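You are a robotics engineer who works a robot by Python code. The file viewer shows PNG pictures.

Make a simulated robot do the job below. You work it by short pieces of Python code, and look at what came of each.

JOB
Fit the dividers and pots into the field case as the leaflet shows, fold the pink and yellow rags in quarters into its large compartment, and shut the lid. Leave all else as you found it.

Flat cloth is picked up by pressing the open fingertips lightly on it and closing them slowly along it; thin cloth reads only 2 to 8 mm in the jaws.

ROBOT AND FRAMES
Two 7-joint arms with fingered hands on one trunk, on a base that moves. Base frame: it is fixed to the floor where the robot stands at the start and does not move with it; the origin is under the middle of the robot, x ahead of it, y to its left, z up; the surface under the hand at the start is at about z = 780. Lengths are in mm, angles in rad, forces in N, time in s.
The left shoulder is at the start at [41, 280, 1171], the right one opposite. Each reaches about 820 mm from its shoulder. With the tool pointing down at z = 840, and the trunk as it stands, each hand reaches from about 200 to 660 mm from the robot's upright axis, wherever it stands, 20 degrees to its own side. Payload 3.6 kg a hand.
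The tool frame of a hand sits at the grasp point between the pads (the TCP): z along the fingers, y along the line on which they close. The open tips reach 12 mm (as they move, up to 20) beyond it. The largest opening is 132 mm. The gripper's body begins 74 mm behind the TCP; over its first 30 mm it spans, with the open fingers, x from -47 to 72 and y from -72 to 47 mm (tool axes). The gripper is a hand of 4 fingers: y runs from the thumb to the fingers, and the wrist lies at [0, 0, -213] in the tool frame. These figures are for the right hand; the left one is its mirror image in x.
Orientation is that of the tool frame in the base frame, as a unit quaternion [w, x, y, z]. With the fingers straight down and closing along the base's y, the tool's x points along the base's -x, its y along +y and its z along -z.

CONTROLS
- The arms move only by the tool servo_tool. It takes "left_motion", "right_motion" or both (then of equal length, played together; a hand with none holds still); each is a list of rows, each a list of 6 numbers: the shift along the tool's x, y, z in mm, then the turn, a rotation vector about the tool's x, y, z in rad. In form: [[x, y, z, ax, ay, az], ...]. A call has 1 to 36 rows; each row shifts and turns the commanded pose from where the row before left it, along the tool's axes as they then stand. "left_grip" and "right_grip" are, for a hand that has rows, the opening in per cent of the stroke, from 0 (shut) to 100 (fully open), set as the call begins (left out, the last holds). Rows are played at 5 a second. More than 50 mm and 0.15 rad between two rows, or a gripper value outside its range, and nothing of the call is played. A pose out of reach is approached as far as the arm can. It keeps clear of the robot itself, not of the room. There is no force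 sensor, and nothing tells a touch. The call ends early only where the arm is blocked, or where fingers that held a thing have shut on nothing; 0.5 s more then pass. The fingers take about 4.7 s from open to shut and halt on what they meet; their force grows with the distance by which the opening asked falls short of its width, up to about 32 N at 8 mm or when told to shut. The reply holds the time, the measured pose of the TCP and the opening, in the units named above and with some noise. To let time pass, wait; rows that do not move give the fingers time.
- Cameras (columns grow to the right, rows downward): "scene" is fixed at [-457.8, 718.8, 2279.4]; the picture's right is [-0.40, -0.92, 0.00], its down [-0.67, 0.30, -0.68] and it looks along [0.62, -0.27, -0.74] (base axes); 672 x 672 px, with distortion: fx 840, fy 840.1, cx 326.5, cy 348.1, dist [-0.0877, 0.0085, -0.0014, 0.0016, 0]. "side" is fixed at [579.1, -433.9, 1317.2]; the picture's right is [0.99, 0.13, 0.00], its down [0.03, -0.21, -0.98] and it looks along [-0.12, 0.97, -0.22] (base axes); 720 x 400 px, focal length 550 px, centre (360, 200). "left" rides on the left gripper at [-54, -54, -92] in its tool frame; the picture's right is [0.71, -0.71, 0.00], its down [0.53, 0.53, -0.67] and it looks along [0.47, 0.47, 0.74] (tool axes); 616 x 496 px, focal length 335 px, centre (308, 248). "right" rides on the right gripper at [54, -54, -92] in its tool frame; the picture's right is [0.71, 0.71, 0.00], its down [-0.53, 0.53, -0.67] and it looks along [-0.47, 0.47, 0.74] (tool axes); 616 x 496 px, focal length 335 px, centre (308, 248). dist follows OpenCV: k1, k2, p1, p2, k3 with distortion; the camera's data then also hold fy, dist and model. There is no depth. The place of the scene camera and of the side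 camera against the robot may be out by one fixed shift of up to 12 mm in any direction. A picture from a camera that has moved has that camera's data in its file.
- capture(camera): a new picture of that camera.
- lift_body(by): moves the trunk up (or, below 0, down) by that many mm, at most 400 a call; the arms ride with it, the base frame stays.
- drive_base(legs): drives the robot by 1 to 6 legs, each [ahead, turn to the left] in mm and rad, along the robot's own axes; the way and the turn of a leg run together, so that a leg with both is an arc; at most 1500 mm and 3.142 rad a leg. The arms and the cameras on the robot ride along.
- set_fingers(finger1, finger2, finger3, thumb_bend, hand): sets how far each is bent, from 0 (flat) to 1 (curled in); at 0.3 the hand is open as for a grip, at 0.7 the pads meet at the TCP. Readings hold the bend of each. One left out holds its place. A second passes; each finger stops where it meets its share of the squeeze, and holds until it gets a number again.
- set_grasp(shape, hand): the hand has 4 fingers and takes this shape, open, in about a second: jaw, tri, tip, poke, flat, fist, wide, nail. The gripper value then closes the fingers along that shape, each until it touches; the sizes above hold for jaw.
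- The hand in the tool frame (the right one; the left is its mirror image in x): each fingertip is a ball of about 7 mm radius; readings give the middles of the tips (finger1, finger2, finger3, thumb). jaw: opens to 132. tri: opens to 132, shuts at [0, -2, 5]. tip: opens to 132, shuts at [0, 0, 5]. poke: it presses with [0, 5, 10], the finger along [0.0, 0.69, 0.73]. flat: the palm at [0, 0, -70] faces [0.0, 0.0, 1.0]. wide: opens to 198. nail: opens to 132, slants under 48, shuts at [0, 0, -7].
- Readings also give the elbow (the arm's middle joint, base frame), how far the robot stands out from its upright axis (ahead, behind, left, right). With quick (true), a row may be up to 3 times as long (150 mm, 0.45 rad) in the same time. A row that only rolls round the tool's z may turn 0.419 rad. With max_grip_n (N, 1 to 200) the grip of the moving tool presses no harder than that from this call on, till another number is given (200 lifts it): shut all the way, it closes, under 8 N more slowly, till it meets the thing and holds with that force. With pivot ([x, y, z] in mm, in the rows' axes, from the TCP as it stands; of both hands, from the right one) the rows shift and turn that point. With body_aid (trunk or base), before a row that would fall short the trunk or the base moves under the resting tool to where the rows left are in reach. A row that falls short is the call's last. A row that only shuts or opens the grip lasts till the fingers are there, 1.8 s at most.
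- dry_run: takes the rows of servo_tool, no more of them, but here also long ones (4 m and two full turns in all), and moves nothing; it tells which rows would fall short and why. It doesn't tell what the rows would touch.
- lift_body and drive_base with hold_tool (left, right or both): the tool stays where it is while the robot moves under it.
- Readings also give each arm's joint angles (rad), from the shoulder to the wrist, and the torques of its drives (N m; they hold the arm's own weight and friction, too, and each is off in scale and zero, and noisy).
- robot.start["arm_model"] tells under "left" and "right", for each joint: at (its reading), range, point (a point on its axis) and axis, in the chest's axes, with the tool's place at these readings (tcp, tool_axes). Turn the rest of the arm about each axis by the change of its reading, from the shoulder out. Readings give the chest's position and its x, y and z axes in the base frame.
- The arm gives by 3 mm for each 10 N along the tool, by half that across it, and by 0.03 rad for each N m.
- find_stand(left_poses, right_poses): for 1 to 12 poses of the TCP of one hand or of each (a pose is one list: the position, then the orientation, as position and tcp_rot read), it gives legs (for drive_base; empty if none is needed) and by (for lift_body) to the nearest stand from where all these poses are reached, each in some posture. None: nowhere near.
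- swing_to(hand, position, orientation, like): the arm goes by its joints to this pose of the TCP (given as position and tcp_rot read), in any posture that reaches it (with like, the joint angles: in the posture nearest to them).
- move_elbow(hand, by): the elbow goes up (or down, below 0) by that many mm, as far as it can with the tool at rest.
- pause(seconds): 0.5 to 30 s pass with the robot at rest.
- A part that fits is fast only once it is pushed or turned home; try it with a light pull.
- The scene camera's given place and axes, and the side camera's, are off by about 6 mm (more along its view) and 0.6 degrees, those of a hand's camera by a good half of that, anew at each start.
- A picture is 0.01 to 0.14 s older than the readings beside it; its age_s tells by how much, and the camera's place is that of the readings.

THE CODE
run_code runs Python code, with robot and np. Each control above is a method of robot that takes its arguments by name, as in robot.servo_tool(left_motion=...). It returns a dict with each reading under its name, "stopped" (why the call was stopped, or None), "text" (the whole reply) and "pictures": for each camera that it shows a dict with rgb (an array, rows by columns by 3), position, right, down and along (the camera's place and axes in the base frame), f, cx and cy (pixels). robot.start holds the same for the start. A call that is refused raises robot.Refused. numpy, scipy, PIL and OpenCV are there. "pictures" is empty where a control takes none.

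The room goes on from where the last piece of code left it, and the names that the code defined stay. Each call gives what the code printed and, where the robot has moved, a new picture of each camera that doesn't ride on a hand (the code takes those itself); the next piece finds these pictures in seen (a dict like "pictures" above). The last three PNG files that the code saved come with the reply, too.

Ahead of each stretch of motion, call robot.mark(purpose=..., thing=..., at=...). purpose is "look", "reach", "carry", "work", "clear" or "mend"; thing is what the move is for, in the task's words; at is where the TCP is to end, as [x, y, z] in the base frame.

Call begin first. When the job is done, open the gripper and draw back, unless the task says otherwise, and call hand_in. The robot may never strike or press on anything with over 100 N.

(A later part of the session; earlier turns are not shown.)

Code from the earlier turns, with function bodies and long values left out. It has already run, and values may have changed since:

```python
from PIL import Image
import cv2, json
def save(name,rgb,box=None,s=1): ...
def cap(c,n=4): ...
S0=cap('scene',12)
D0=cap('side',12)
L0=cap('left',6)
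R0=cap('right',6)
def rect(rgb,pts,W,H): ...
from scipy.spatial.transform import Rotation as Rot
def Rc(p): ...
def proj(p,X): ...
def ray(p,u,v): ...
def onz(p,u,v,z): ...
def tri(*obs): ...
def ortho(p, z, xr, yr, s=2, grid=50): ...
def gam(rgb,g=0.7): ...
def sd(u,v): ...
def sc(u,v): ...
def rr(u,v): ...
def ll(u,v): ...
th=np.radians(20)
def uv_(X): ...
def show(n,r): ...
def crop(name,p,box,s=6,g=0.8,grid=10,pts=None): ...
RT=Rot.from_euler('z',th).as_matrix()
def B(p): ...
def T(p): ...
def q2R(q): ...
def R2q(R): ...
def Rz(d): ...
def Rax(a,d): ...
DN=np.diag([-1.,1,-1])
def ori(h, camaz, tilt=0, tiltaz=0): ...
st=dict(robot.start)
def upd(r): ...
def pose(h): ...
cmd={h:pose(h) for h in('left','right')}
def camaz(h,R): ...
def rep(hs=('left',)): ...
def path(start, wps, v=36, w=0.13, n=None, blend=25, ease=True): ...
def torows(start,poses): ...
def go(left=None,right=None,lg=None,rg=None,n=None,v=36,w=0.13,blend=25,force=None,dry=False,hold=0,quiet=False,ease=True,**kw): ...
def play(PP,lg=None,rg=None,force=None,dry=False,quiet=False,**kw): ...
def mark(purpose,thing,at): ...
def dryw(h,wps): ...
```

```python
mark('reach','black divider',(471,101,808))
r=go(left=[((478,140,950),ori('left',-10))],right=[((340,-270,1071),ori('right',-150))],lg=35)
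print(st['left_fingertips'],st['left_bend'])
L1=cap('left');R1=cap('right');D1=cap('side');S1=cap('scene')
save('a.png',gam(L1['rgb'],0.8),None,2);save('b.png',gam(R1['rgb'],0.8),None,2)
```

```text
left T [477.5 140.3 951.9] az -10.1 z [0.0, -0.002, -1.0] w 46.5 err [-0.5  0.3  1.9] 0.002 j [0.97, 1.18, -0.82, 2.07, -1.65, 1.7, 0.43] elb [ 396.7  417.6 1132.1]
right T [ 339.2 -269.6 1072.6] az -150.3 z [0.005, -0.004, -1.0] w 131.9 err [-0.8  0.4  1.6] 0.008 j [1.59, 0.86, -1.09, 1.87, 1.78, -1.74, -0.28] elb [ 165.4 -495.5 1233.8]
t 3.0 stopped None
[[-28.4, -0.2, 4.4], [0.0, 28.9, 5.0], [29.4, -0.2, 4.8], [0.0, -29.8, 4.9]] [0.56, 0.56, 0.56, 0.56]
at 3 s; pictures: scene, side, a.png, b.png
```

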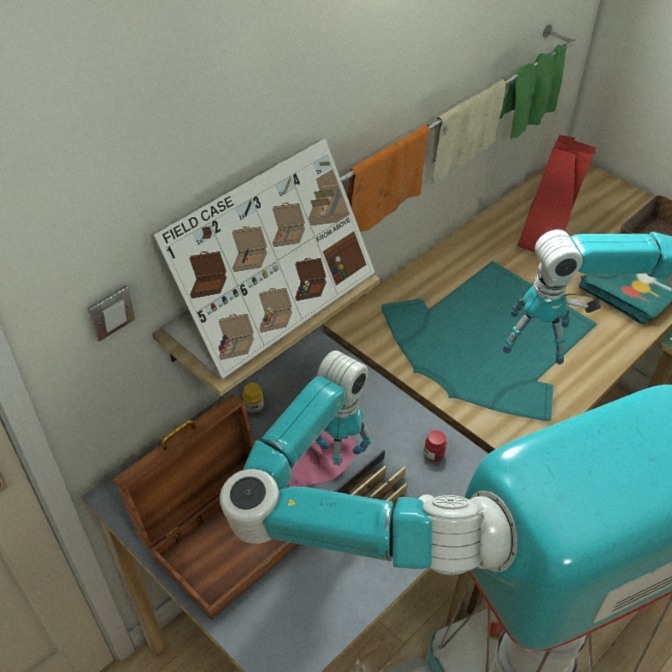

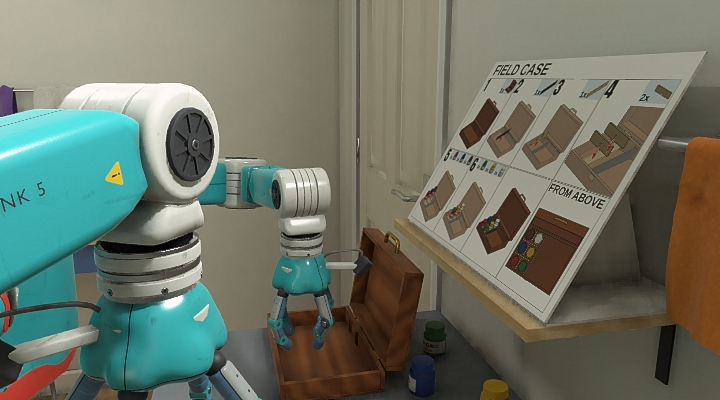

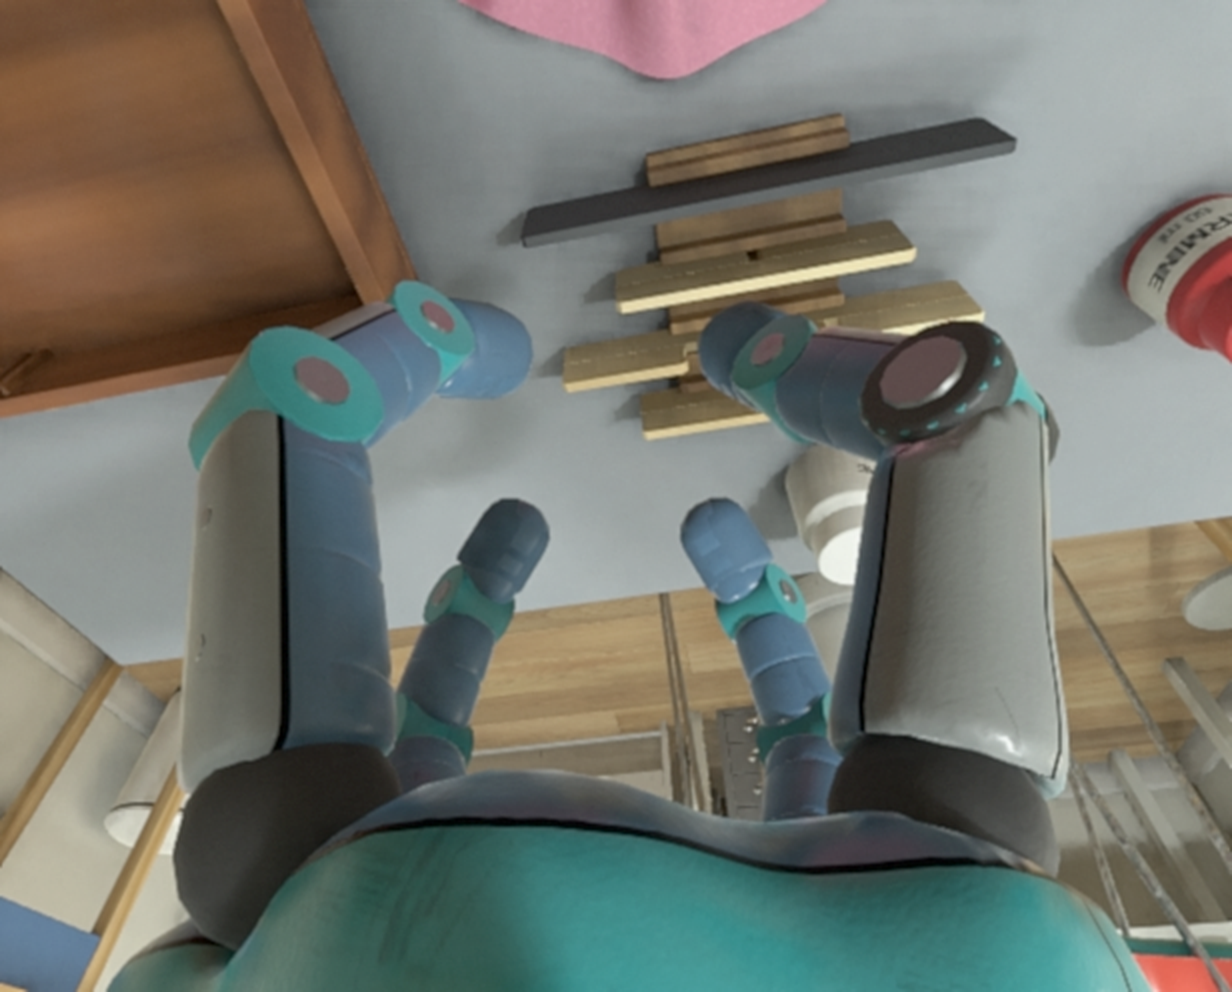

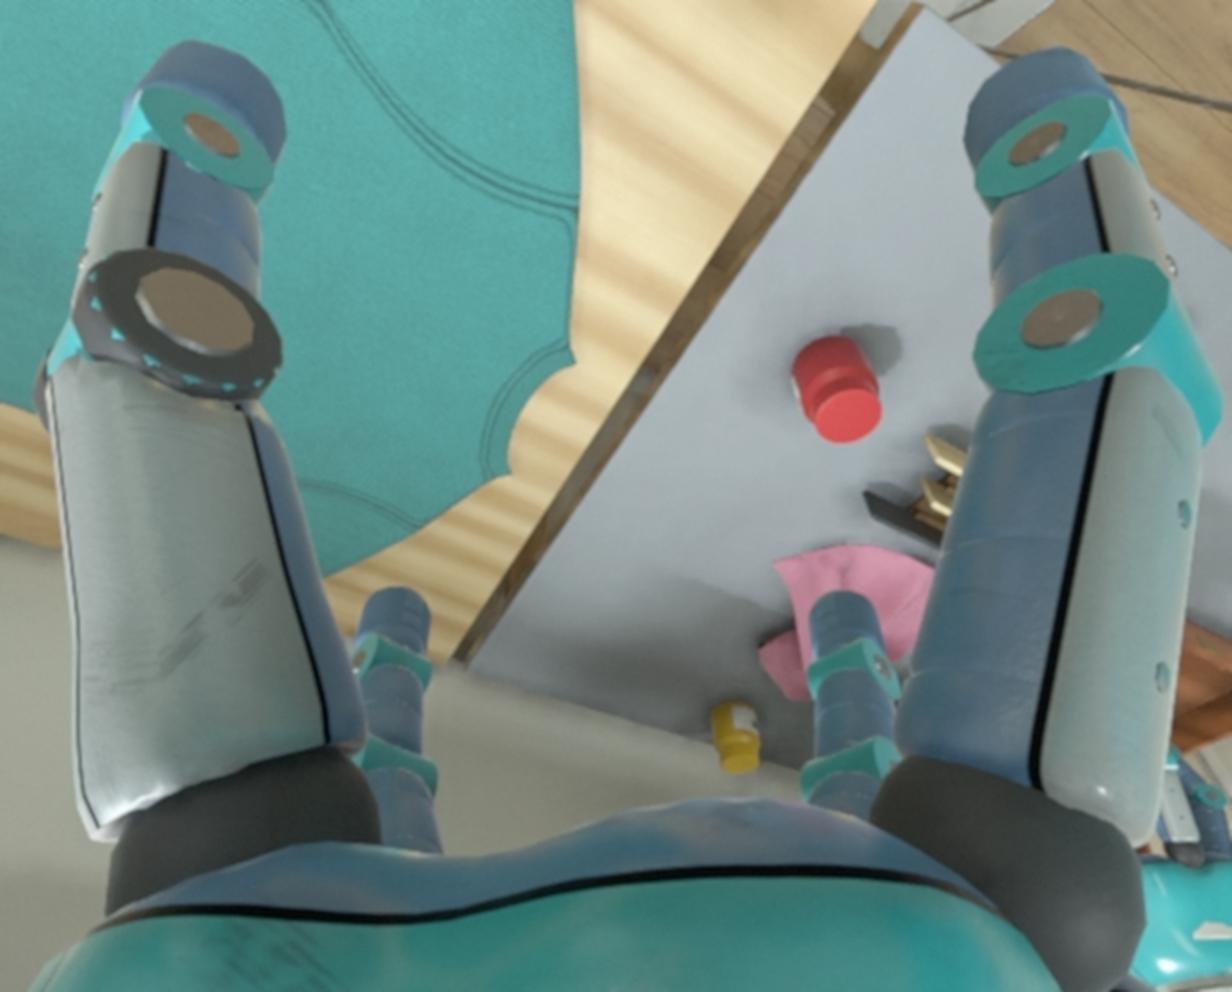

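```python
def toolcam(h):
    s=-1 if h=='left' else 1
    pos=np.array([54.*s,-54,-92]); al=np.array([-s*.4738,.4738,.7423]); al/=np.linalg.norm(al)
    ri=np.array([1,s,0])/np.sqrt(2); dn=np.cross(al,ri)
    return pos,np.array([ri,dn,al])
# nominal mount from readings
for h,p,s in(('left',L0,robot.start),('left',L1,st),('right',R0,robot.start),('right',R1,st)):
    R=q2R(s[h+'_tcp_rot']); print(h,R.T@(p['position']-s[h+'_position']),np.round(Rc(p)@R,4).tolist())
print(toolcam('left'),toolcam('right'))
def tcam(h,rgb,m=np.zeros(6)):
    pos,M=toolcam(h); M=Rot.from_rotvec(m[3:]).as_matrix()@M
    return dict(rgb=rgb,position=pos+m[:3],right=M[0],down=M[1],along=M[2],f=335.2,cx=308.,cy=248.)
def tipview(h,p,tips,m=np.zeros(6),rad=7,half=45,s=6):
    c=tcam(h,p['rgb'],m); ims=[]
    for t in tips:
        uv=proj(c,np.array([t]))[0]; d=np.linalg.norm(np.array(t)-c['position'])
        x0=int(np.clip(uv[0]-half,0,616-2*half));y0=int(np.clip(uv[1]-half,0,496-2*half))
        im=crop(None,p,(x0,y0,x0+2*half,y0+2*half),s,0.7)
        dd=(np.array(t)-c['position'])/d; e1=np.cross(dd,[0,0,1]);e1/=np.linalg.norm(e1);e2=np.cross(dd,e1)
        a=np.linspace(0,2*np.pi,60); cc=proj(c,np.array(t)+rad*(np.outer(np.cos(a),e1)+np.outer(np.sin(a),e2)))
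        for u,v in cc: cv2.circle(im,(int((u-x0)*s),int((v-y0)*s)),1,(255,0,255),-1)
        ims.append(im)
    return np.vstack([np.hstack(ims[:2]),np.hstack(ims[2:])])
def tipsat(r): return [[-r,0,5],[0,r,5],[r,0,5],[0,-r,5]]
save('a.png',tipview('left',L0,tipsat(72.7)));save('b.png',tipview('left',L1,tipsat(29.1)));save('c.png',tipview('right',R0,tipsat(72.3)))
```

```text
left [-55.  -54.3 -92.2] [[0.7079, -0.7063, -0.0014], [0.5246, 0.527, -0.6687], [0.4731, 0.4726, 0.7436]]
left [-54.6 -55.  -92.2] [[0.7082, -0.7061, 0.0025], [0.5266, 0.5258, -0.668], [0.4703, 0.4745, 0.7441]]
right [ 53.8 -53.6 -92.2] [[0.7063, 0.708, -0.0008], [-0.5272, 0.5252, -0.6679], [-0.4726, 0.472, 0.7442]]
right [ 53.9 -53.7 -92.3] [[0.7067, 0.7075, -0.0025], [-0.5272, 0.5241, -0.6688], [-0.4718, 0.474, 0.7434]]
(array([-54., -54., -92.]), array([[ 0.7, -0.7,  0. ],
       [ 0.5,  0.5, -0.7],
       [ 0.5,  0.5,  0.7]])) (array([ 54., -54., -92.]), array([[ 0.7,  0.7,  0. ],
       [-0.5,  0.5, -0.7],
       [-0.5,  0.5,  0.7]]))
at 3 s; pictures: a.png, b.png, c.png
```

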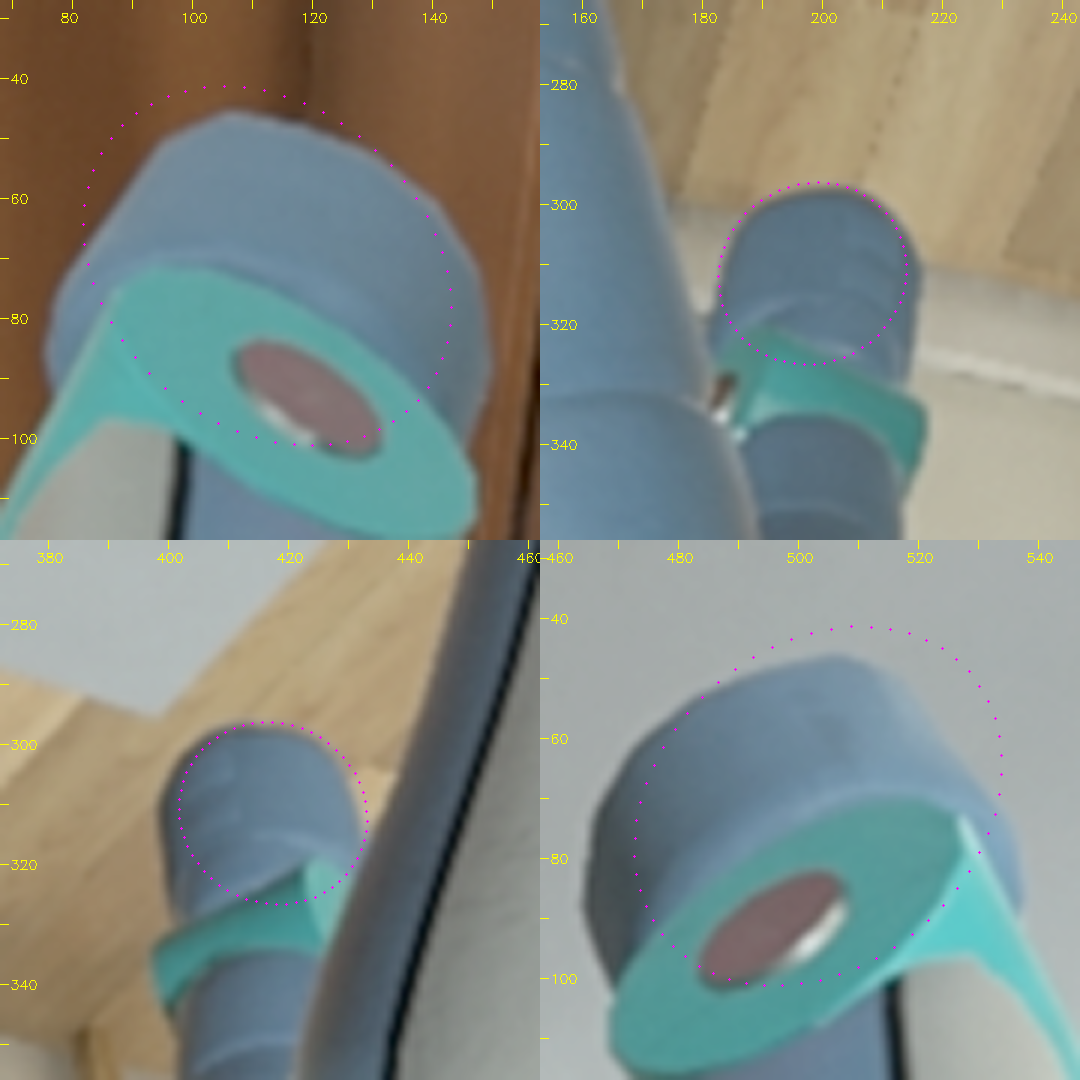

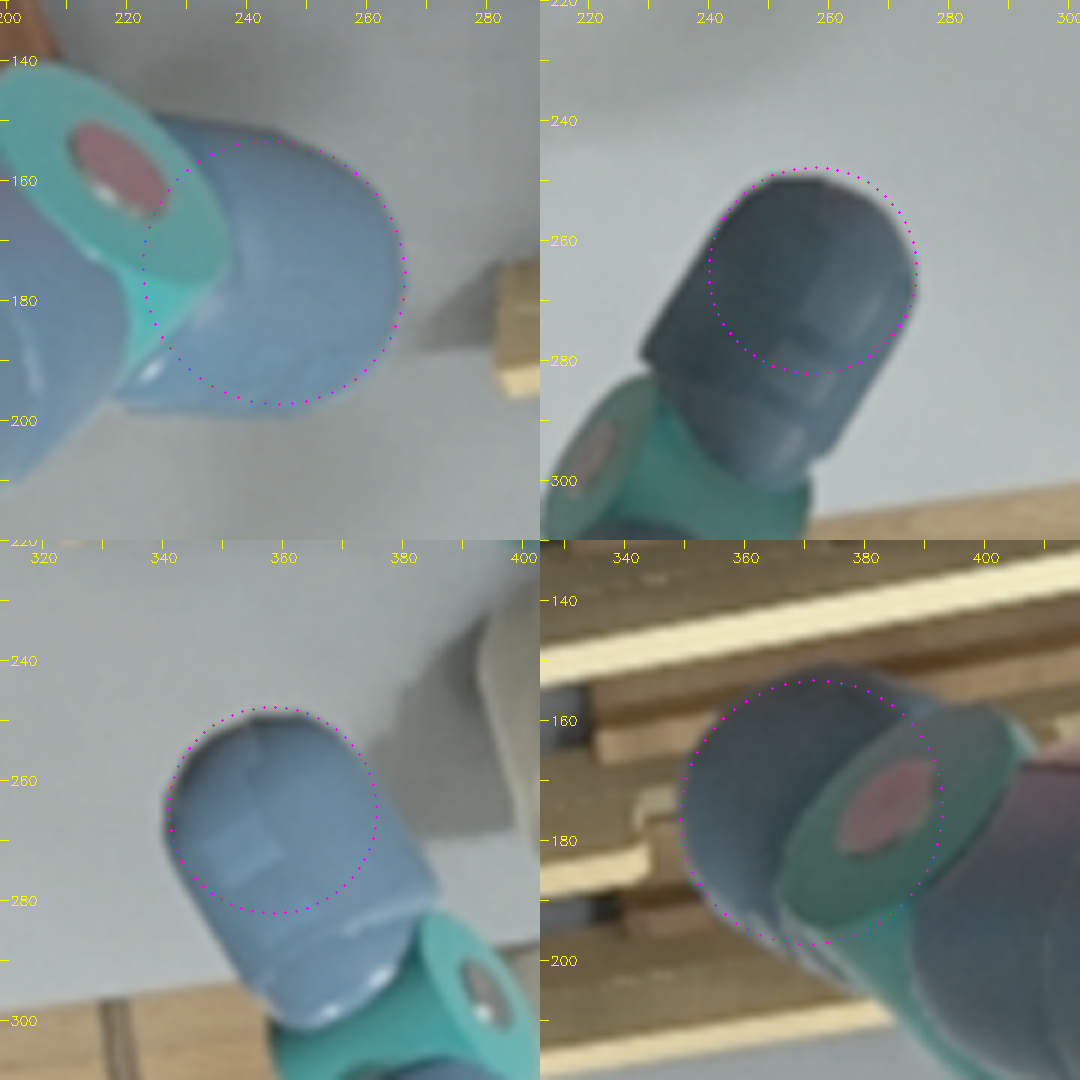

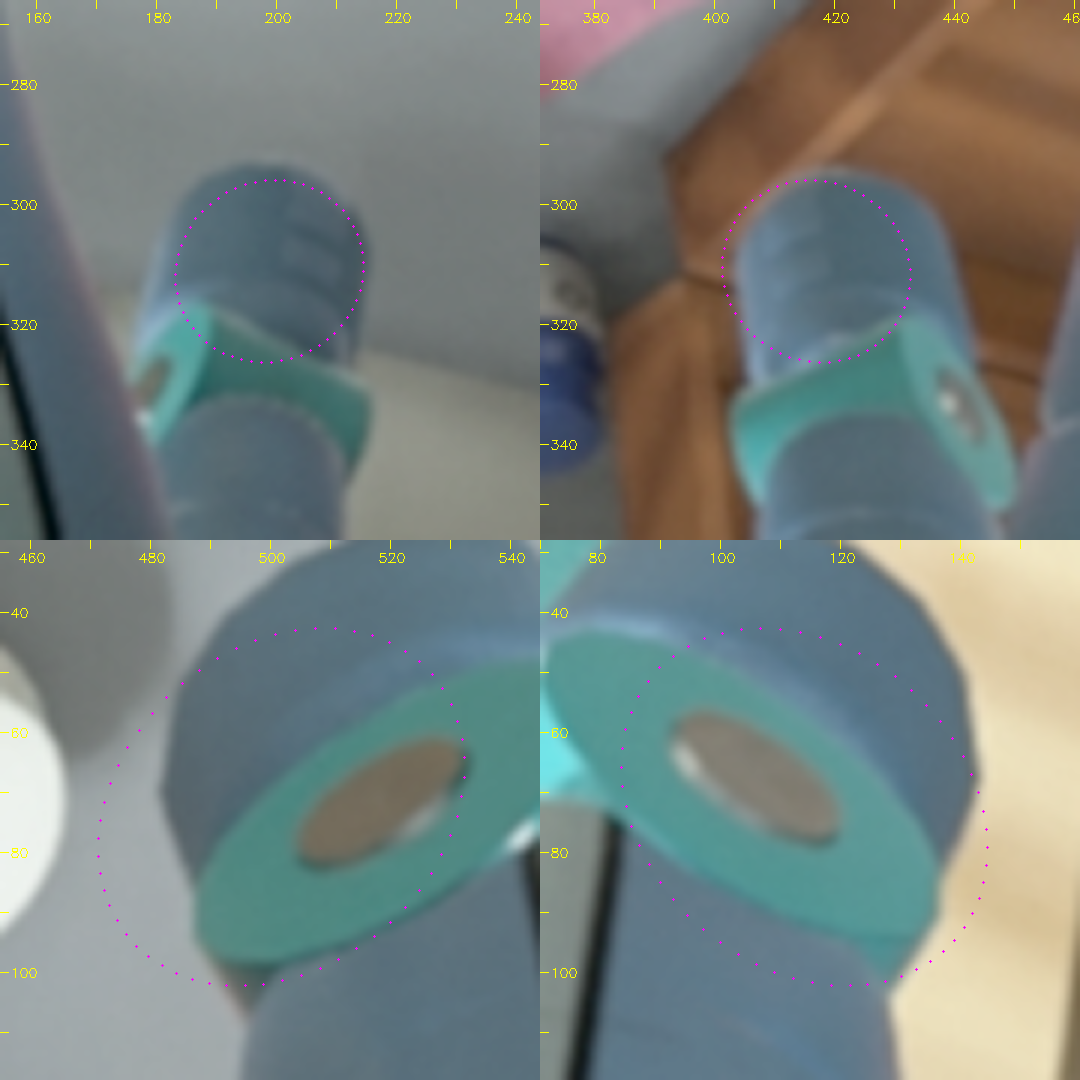

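```python
crop('a.png',L1,(250,40,390,230),8,0.7)
crop('b.png',L1,(390,40,530,200),8,0.7)
crop('c.png',L1,(0,0,230,220),6,0.7)
```

```text
at 3 s; pictures: a.png, b.png, c.png
```

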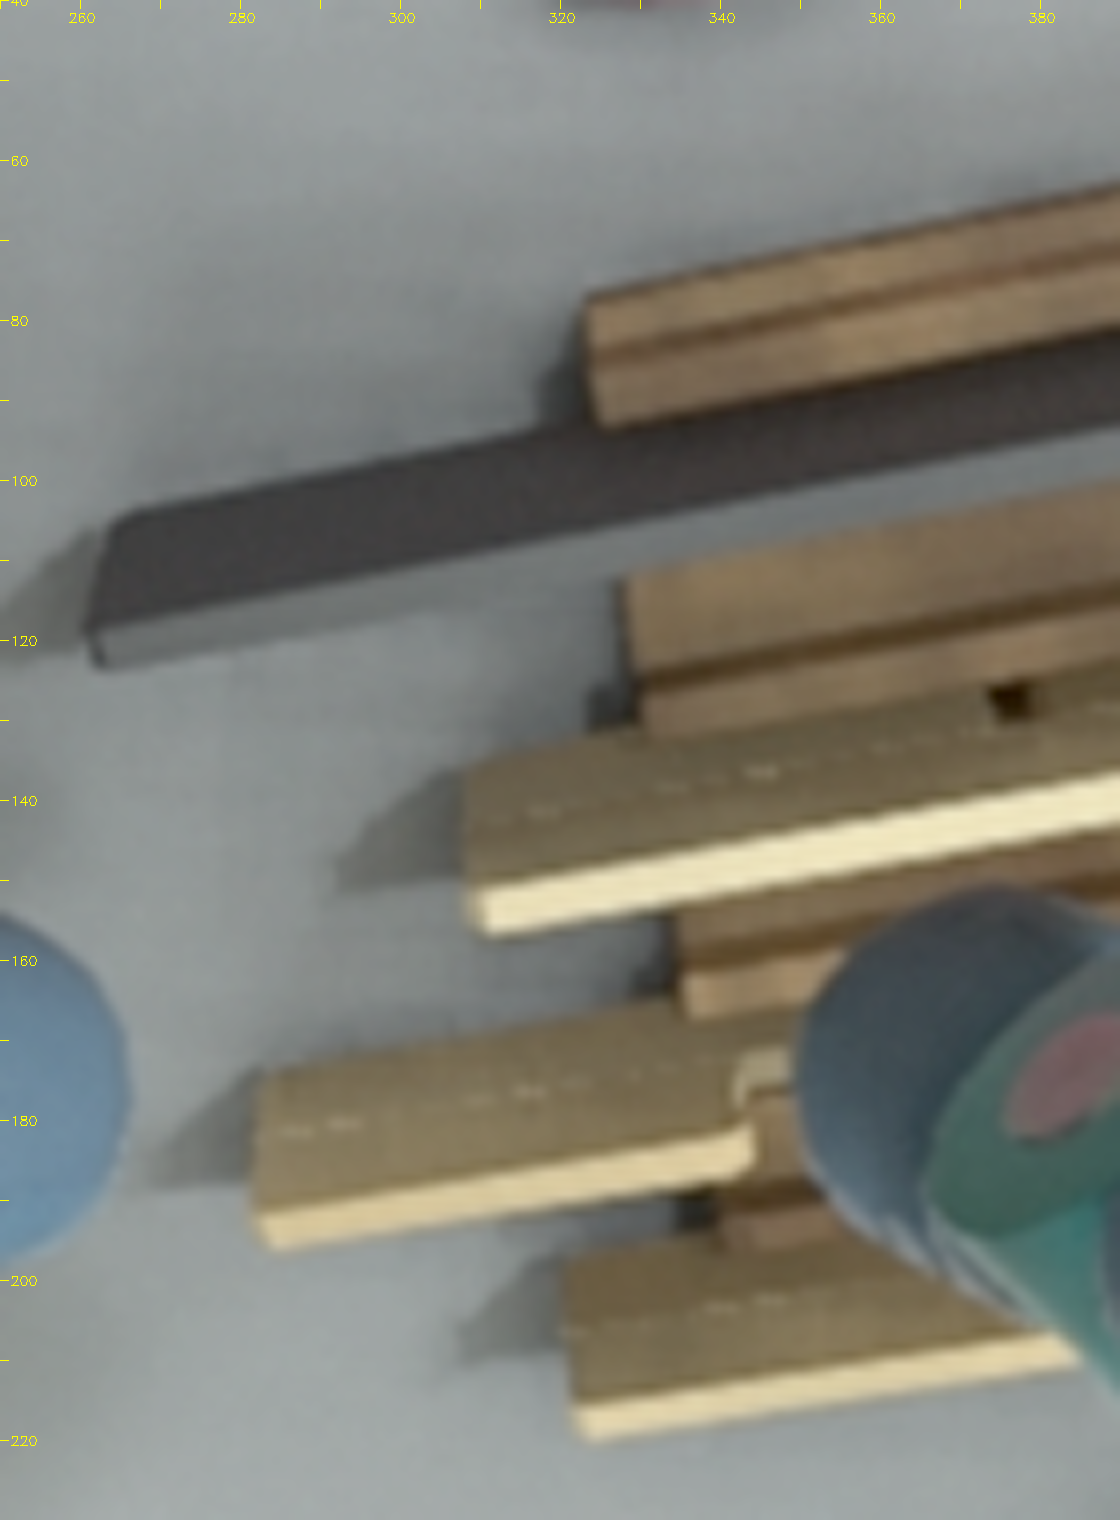

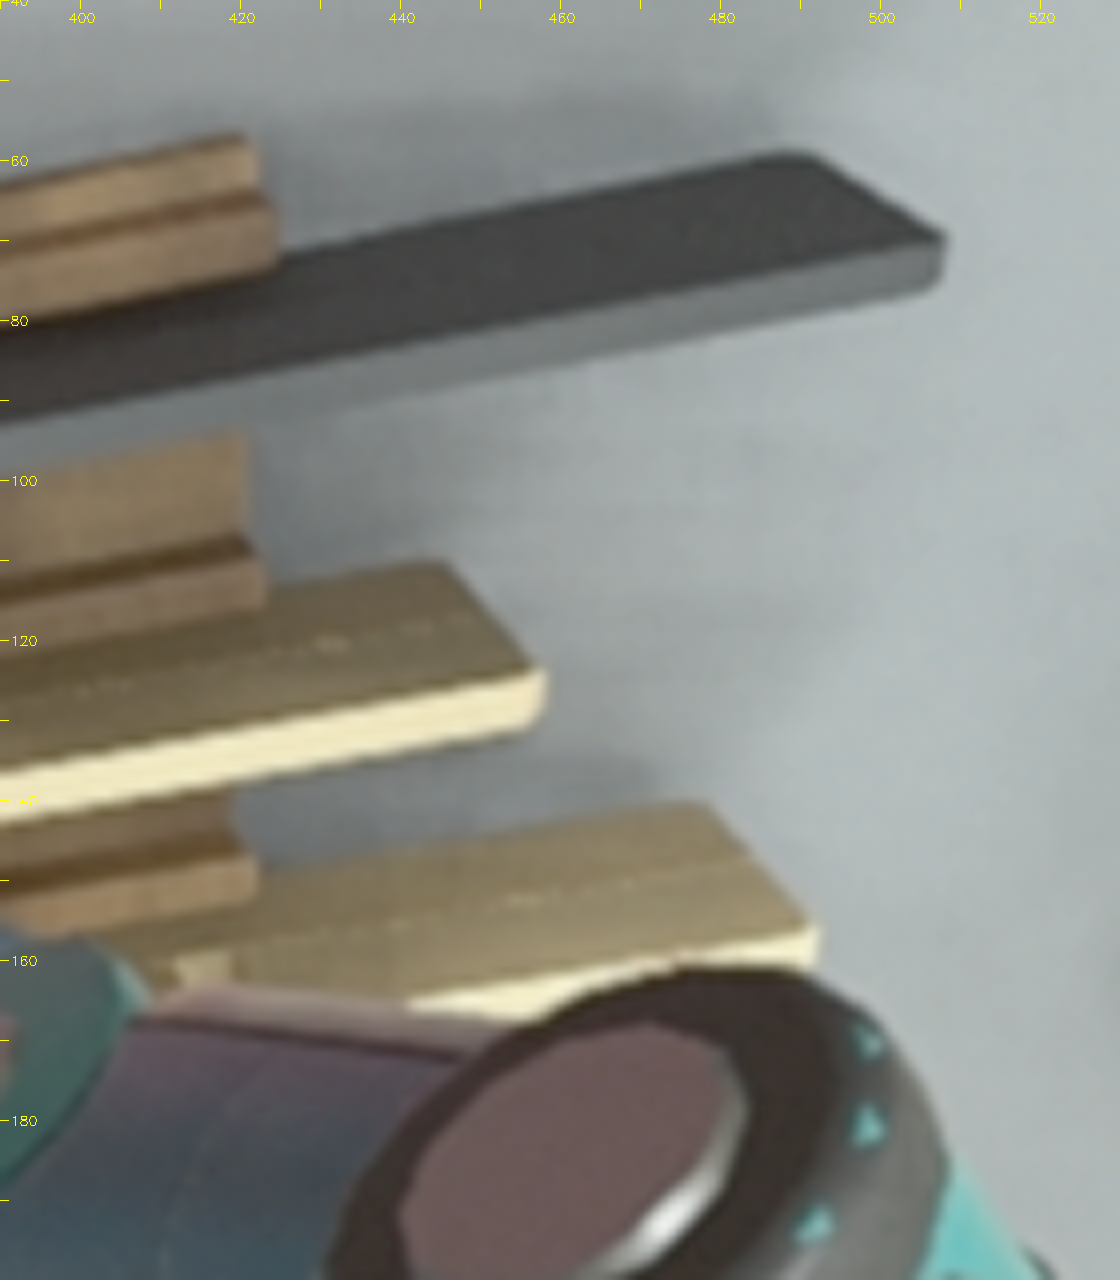

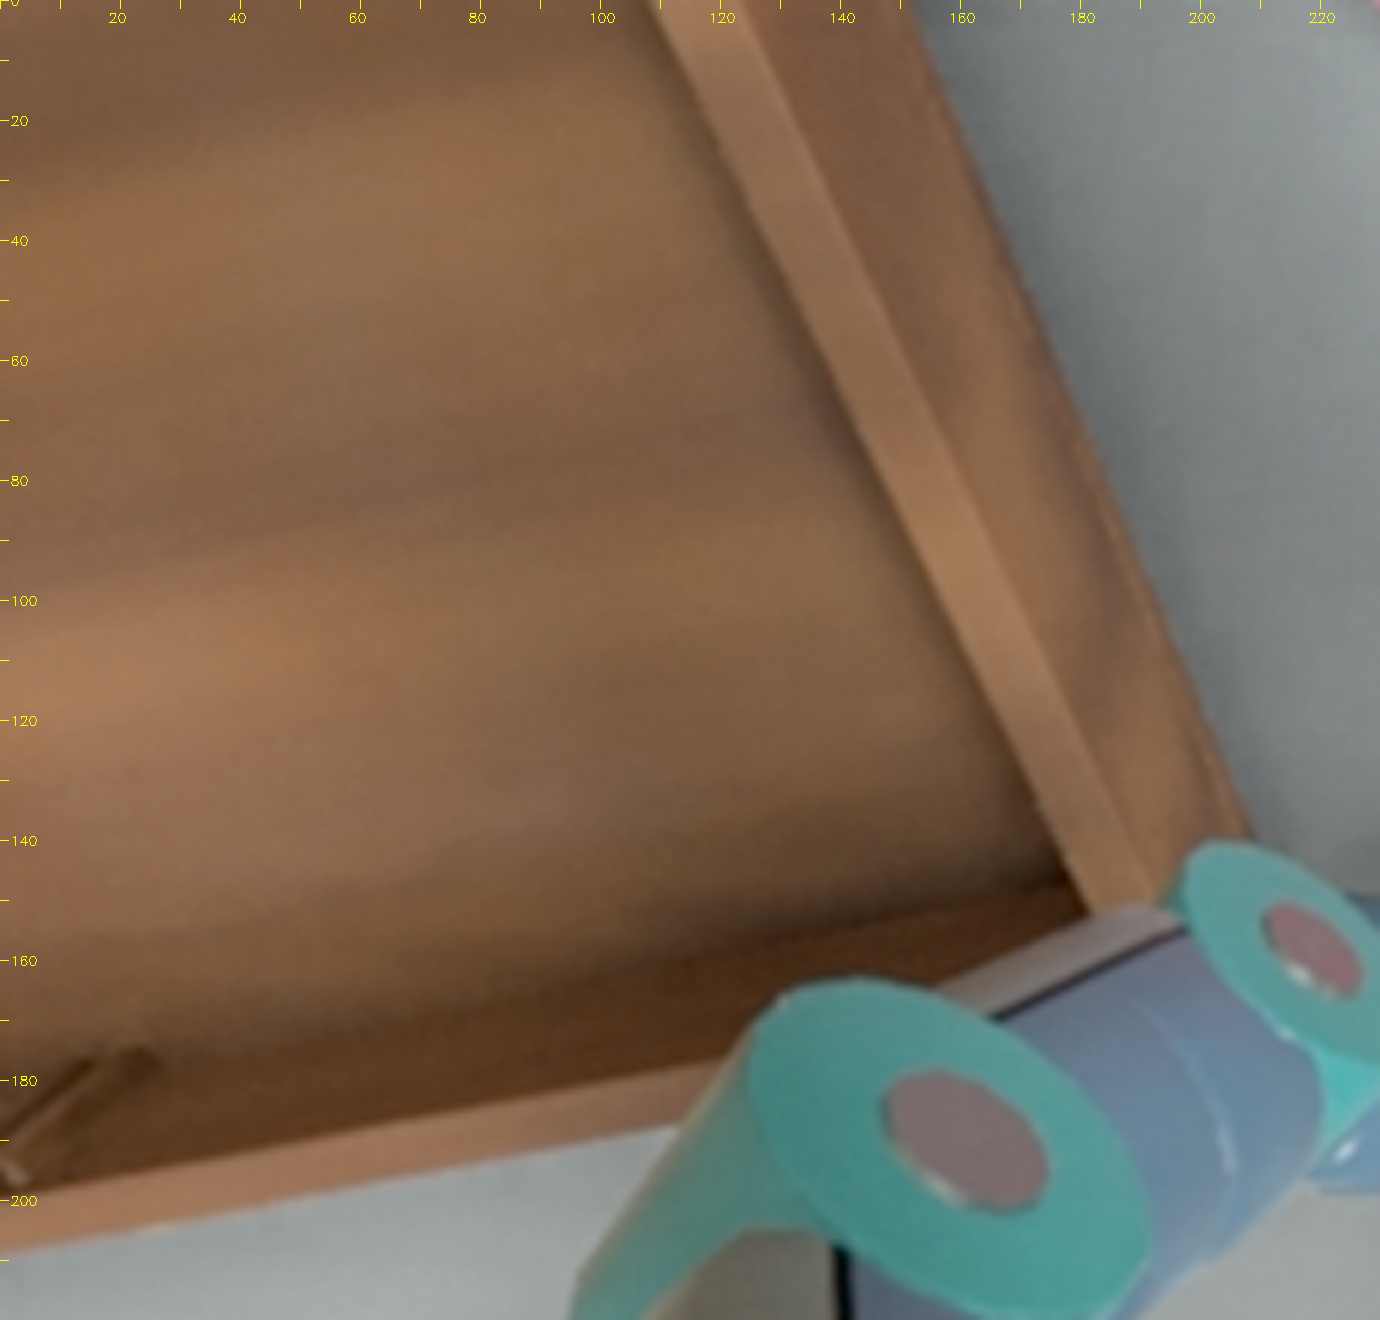

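```python
def toT(p):
    q=dict(p); q['position']=T(p['position'])
    for k in('right','down','along'): q[k]=T(p[k])
    return q
cap0=cap
def cap(c,n=4): return toT(cap0(c,n))
L0,L1,R0,R1,S0,S1,D0,D1=[toT(p) for p in(L0,L1,R0,R1,S0,S1,D0,D1)]
# from here on all cameras are in the table frame
pa=lambda a,b:(L1,250+a/8,40+b/8); pb=lambda a,b:(L1,390+a/8,40+b/8); pr=lambda a,b:(R0,300+a/8,100+b/8)
R0c=dict(R0); R0c['position']=R0['position']+R0['along']*6
prc=lambda a,b:(R0c,300+a/8,100+b/8)
for n,a,b in[('blkL',pa(90,648),(1018,1038)),('blkR',pb(944,262),(137,685)),('s1L',pa(472,914),(1000,847)),('s1R',pb(546,694),(398,595)),('lgL',pa(256,1232),(1272,762)),('lgR',pb(818,948),(325,343)),('s2L',pa(574,1424),(1268,528))]:
    print(n,tri(a,pr(*b)),tri(a,prc(*b)),onz(*a,810))
print(onz(*pa(90,627),810),onz(*pa(97,669),810),onz(*pb(946,237),810),onz(*pb(938,290),810))
```

```text
blkL (array([469.8, 177.1, 814.6]), [3.6, 3.6]) (array([470.5, 176.2, 815. ]), [2.7, 2.7]) [470.4 174.9 810. ]
blkR (array([472.3,  15.3, 813.6]), [2.5, 2.5]) (array([472.8,  15.6, 814.6]), [2.2, 2.2]) [472.5  11.5 810. ]
s1L (array([439.8, 149.1, 815.2]), [3.8, 3.8]) (array([440.8, 148.2, 815.9]), [2.9, 2.9]) [439.9 146.3 810. ]
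s1R (array([442.1,  42.5, 814.2]), [2.9, 2.9]) (array([442.9,  42.5, 815.3]), [2.4, 2.4]) [441.9  38.7 810. ]
lgL (array([409.3, 176.8, 814.6]), [4.0, 4.0]) (array([410.7, 175.6, 815.5]), [2.9, 2.9]) [409.3 174.2 810. ]
lgR (array([412.6,  14.3, 813.6]), [2.6, 2.6]) (array([413.8,  14.7, 815.1]), [2.2, 2.2]) [412.1  10.5 810. ]
s2L (array([379.1, 148.9, 813.9]), [4.1, 4.1]) (array([380.8, 147.9, 815.1]), [3.0, 3.0]) [379.4 145.8 810. ]
[472.2 174.4 810. ] [468.5 174.8 810. ] [474.4  11.8 810. ] [470.5  11.6 810. ]
at 3 s; pictures: none, as the robot has not moved
```

```python
r=go(left=[((472,95,846),ori('left',0.8))],lg=18)
print(st['left_fingertips'])
L2=cap('left')
save('a.png',gam(L2['rgb'],0.8),None,2)
```

```text
left T [470.8  95.3 847.3] az 1.0 z [-0.004, 0.001, -1.0] w 23.4 err [-1.2  0.3  1.3] 0.006 j [0.88, 0.96, -0.97, 1.95, -1.91, 1.59, 0.66] elb [ 402.2  377.1 1067.1]
t 4.6 stopped None
[[-17.8, 0.0, 5.1], [0.0, 18.8, 5.0], [18.4, 0.5, 4.9], [-0.2, -19.6, 5.2]]
at 5 s; pictures: scene, side, a.png
```

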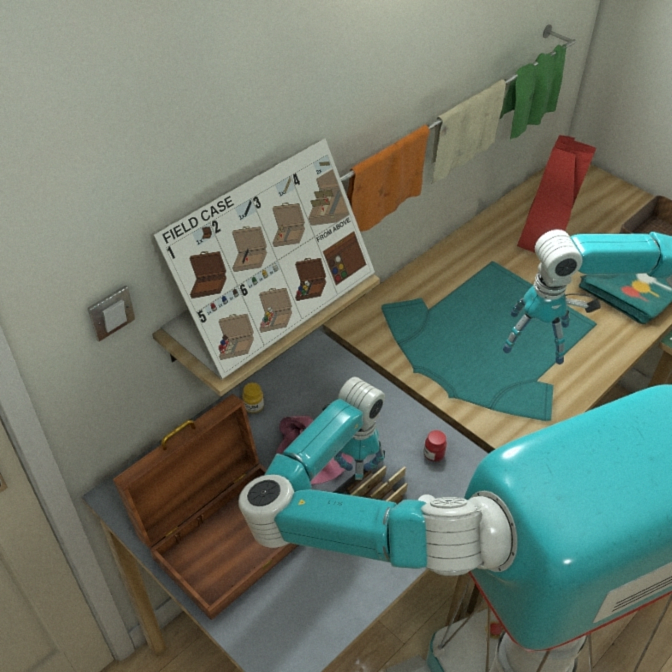

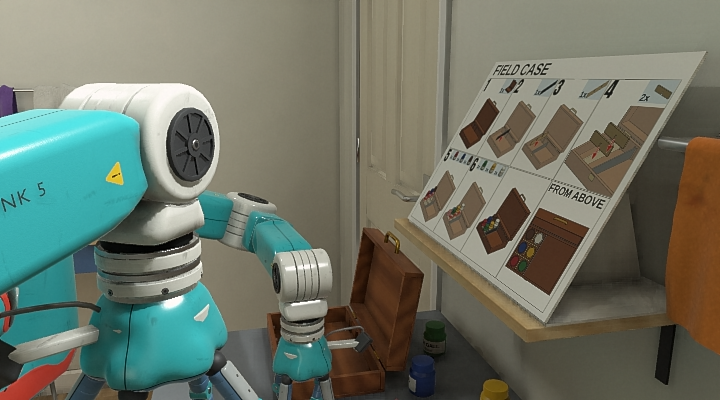

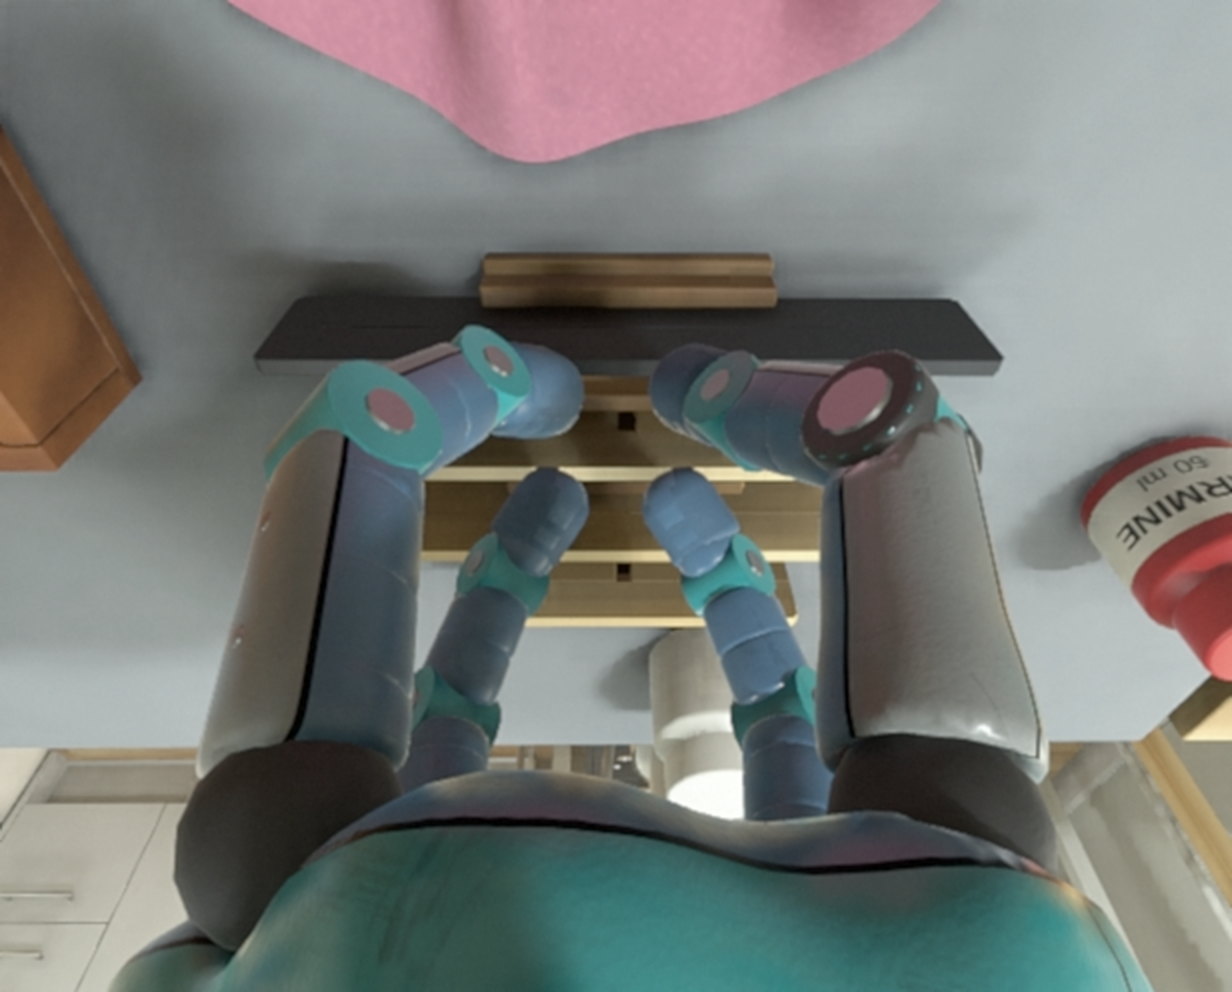

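```python
def multi(name,p,centers,half=20,s=12,g=0.7,cols=3,pts=None):
    ims=[]
    for u,v in centers:
        x0=int(np.clip(u-half,0,p['rgb'].shape[1]-2*half));y0=int(np.clip(v-half,0,p['rgb'].shape[0]-2*half))
        im=cv2.resize(gam(p['rgb'],g)[y0:y0+2*half,x0:x0+2*half],None,fx=s,fy=s,interpolation=cv2.INTER_CUBIC)
        for x in range(int(np.ceil(x0/5)*5),x0+2*half,5):
            c=int((x-x0)*s); cv2.line(im,(c,0),(c,8),(255,255,0),1)
            if x%10==0: cv2.putText(im,str(x),(c-12,22),0,0.45,(255,255,0),1)
        for y in range(int(np.ceil(y0/5)*5),y0+2*half,5):
            c=int((y-y0)*s); cv2.line(im,(0,c),(8,c),(255,255,0),1)
            if y%10==0: cv2.putText(im,str(y),(10,c+5),0,0.45,(255,255,0),1)
        if pts is not None:
            for a,b in pts: cv2.circle(im,(int((a-x0)*s),int((b-y0)*s)),2,(255,0,255),-1)
        im[:,-1]=255;im[-1]=255
        ims.append(im); print('tile origin',x0,y0)
    while len(ims)%cols: ims.append(np.zeros_like(ims[0]))
    Image.fromarray(np.vstack([np.hstack(ims[i:i+cols]) for i in range(0,len(ims),cols)])).save(name)
multi('a.png',L2,[(140,168),(490,168),(250,140),(380,140),(313,215),(313,290)],half=25,s=10)
```

```text
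tile origin 115 143
tile origin 465 143
tile origin 225 115
tile origin 355 115
tile origin 288 190
tile origin 288 265
at 5 s; pictures: a.png
```

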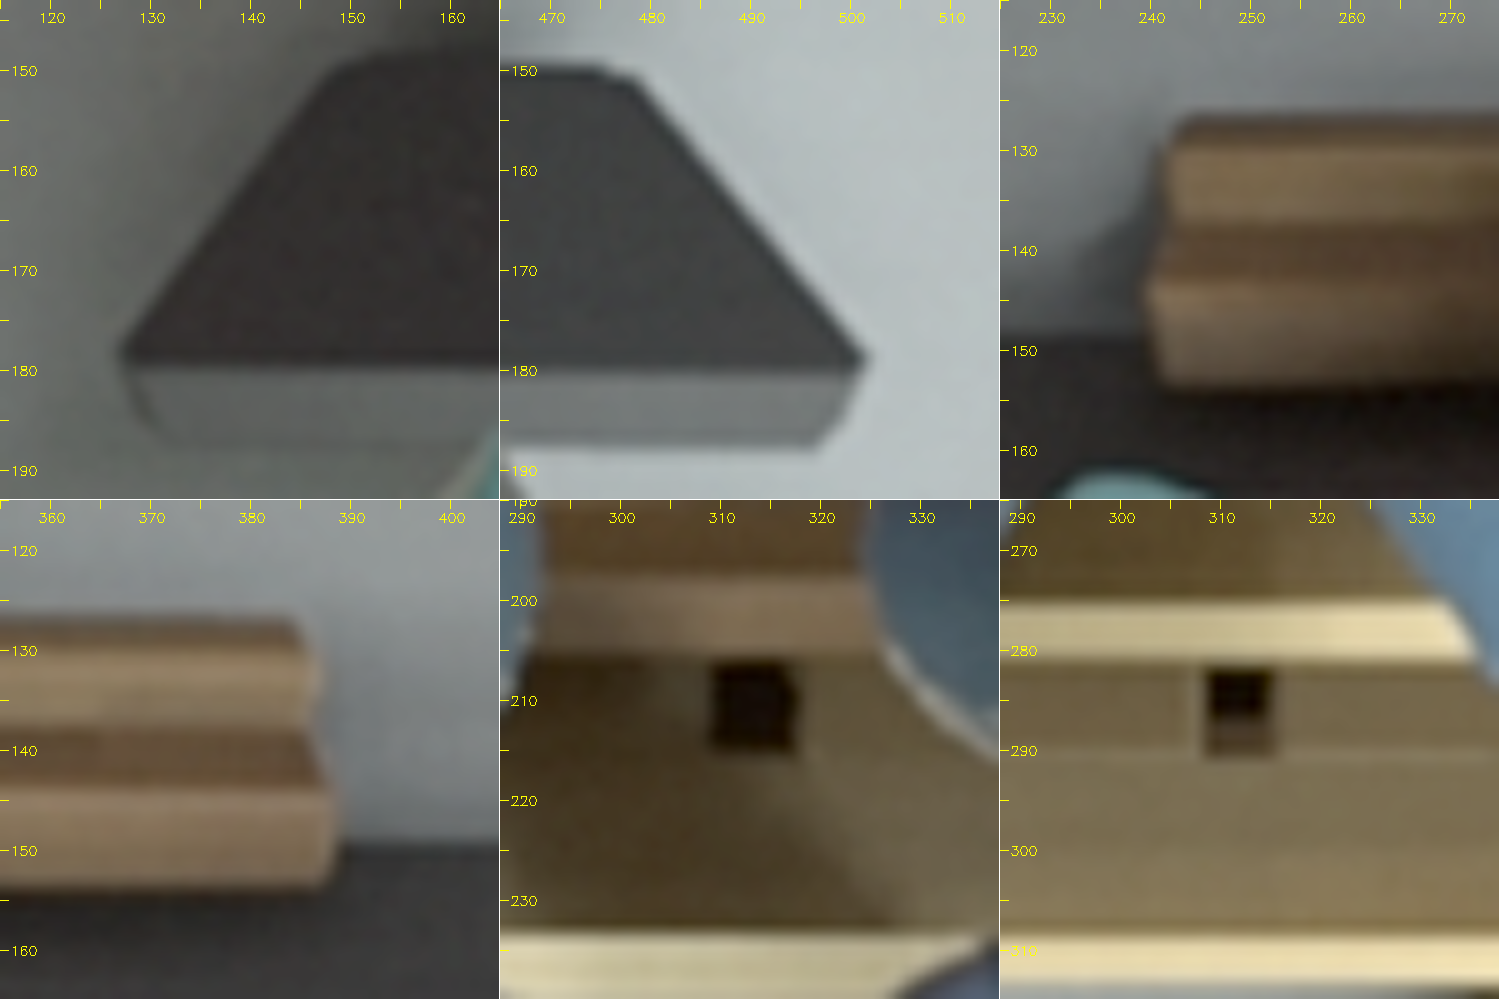

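```python
for n,a,b in[('blkL',pa(88,627),(127,179.3)),('blkR',pb(947,237),(501.8,179.6)),('blkL2',pa(97,669),(131,187.6)),('blkR2',pb(938,290),(497.5,188)),('rackL',pa(598,428),(241.2,153.7)),('rackR',pb(281,265),(388,153.8)),('notch',pa(1015,719),(313.2,215.3)),('botL',pa(108,520),(148.5,150)),('botR',pb(815,157),(478.7,151))]:
    print(n,tri(a,(L2,*b)))
Xl=onz(L2,127,179.3,811);Xr=onz(L2,501.8,179.6,811);print(Xl,Xr)
def onplane(p,u,v,P0,n):
    d=ray(p,u,v); return p['position']+d*np.dot(np.asarray(P0)-p['position'],n)/np.dot(d,n)
print(onplane(L2,313,149,(Xl+Xr)/2,[1,0.014,0]))
```

```text
blkL (array([472.1, 174. , 811.3]), [0.7, 0.7])
blkR (array([476.6,  14.3, 816.1]), [0.4, 0.4])
blkL2 (array([467.9, 174.1, 810.9]), [1.0, 1.0])
blkR2 (array([472.7,  14.4, 816.2]), [0.2, 0.2])
rackL (array([473. , 128.1, 787.4]), [0.9, 0.9])
rackR (array([476.3,  58.3, 793. ]), [0.7, 0.7])
notch (array([443.7,  92.8, 797.5]), [1.1, 1.1])
botL (array([471.1, 175.5, 781.4]), [0.7, 0.7])
botR (array([475.4,  12.6, 787.1]), [0.3, 0.3])
[471.2 173.9 811. ] [473.9  10.6 811. ]
[472.6  92.5 781.7]
at 5 s; pictures: none, as the robot has not moved
```

```python
r=go(left=[((471.7,92.5,807.5),ori('left',0.8))],v=20)
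r=go(left=[cmd['left']],lg=0,force=25,hold=2)
print(st['left_fingertips'],st['left_bend'])
L3=cap('left')
save('a.png',gam(L3['rgb'],0.8),None,2)
```

```text
left T [470.4  92.6 808.3] az 0.9 z [-0.004, 0.001, -1.0] w 23.6 err [-1.3  0.1  0.8] 0.005 j [0.83, 0.92, -1.02, 1.89, -1.98, 1.52, 0.64] elb [ 397.2  371.7 1047.9]
t 5.5 stopped None
left T [470.4  92.6 808.5] az 0.9 z [-0.004, 0.001, -1.0] w 7.4 err [-1.3  0.1  1. ] 0.005 j [0.83, 0.92, -1.02, 1.89, -1.98, 1.52, 0.64] elb [ 397.2  371.7 1047.9]
t 7.1 stopped None
[[-9.2, -0.5, 4.2], [0.0, 7.9, 4.2], [7.7, 0.5, 3.5], [0.3, -8.2, 3.9]] [0.69, 0.7, 0.7, 0.68]
at 7 s; pictures: scene, side, a.png
```

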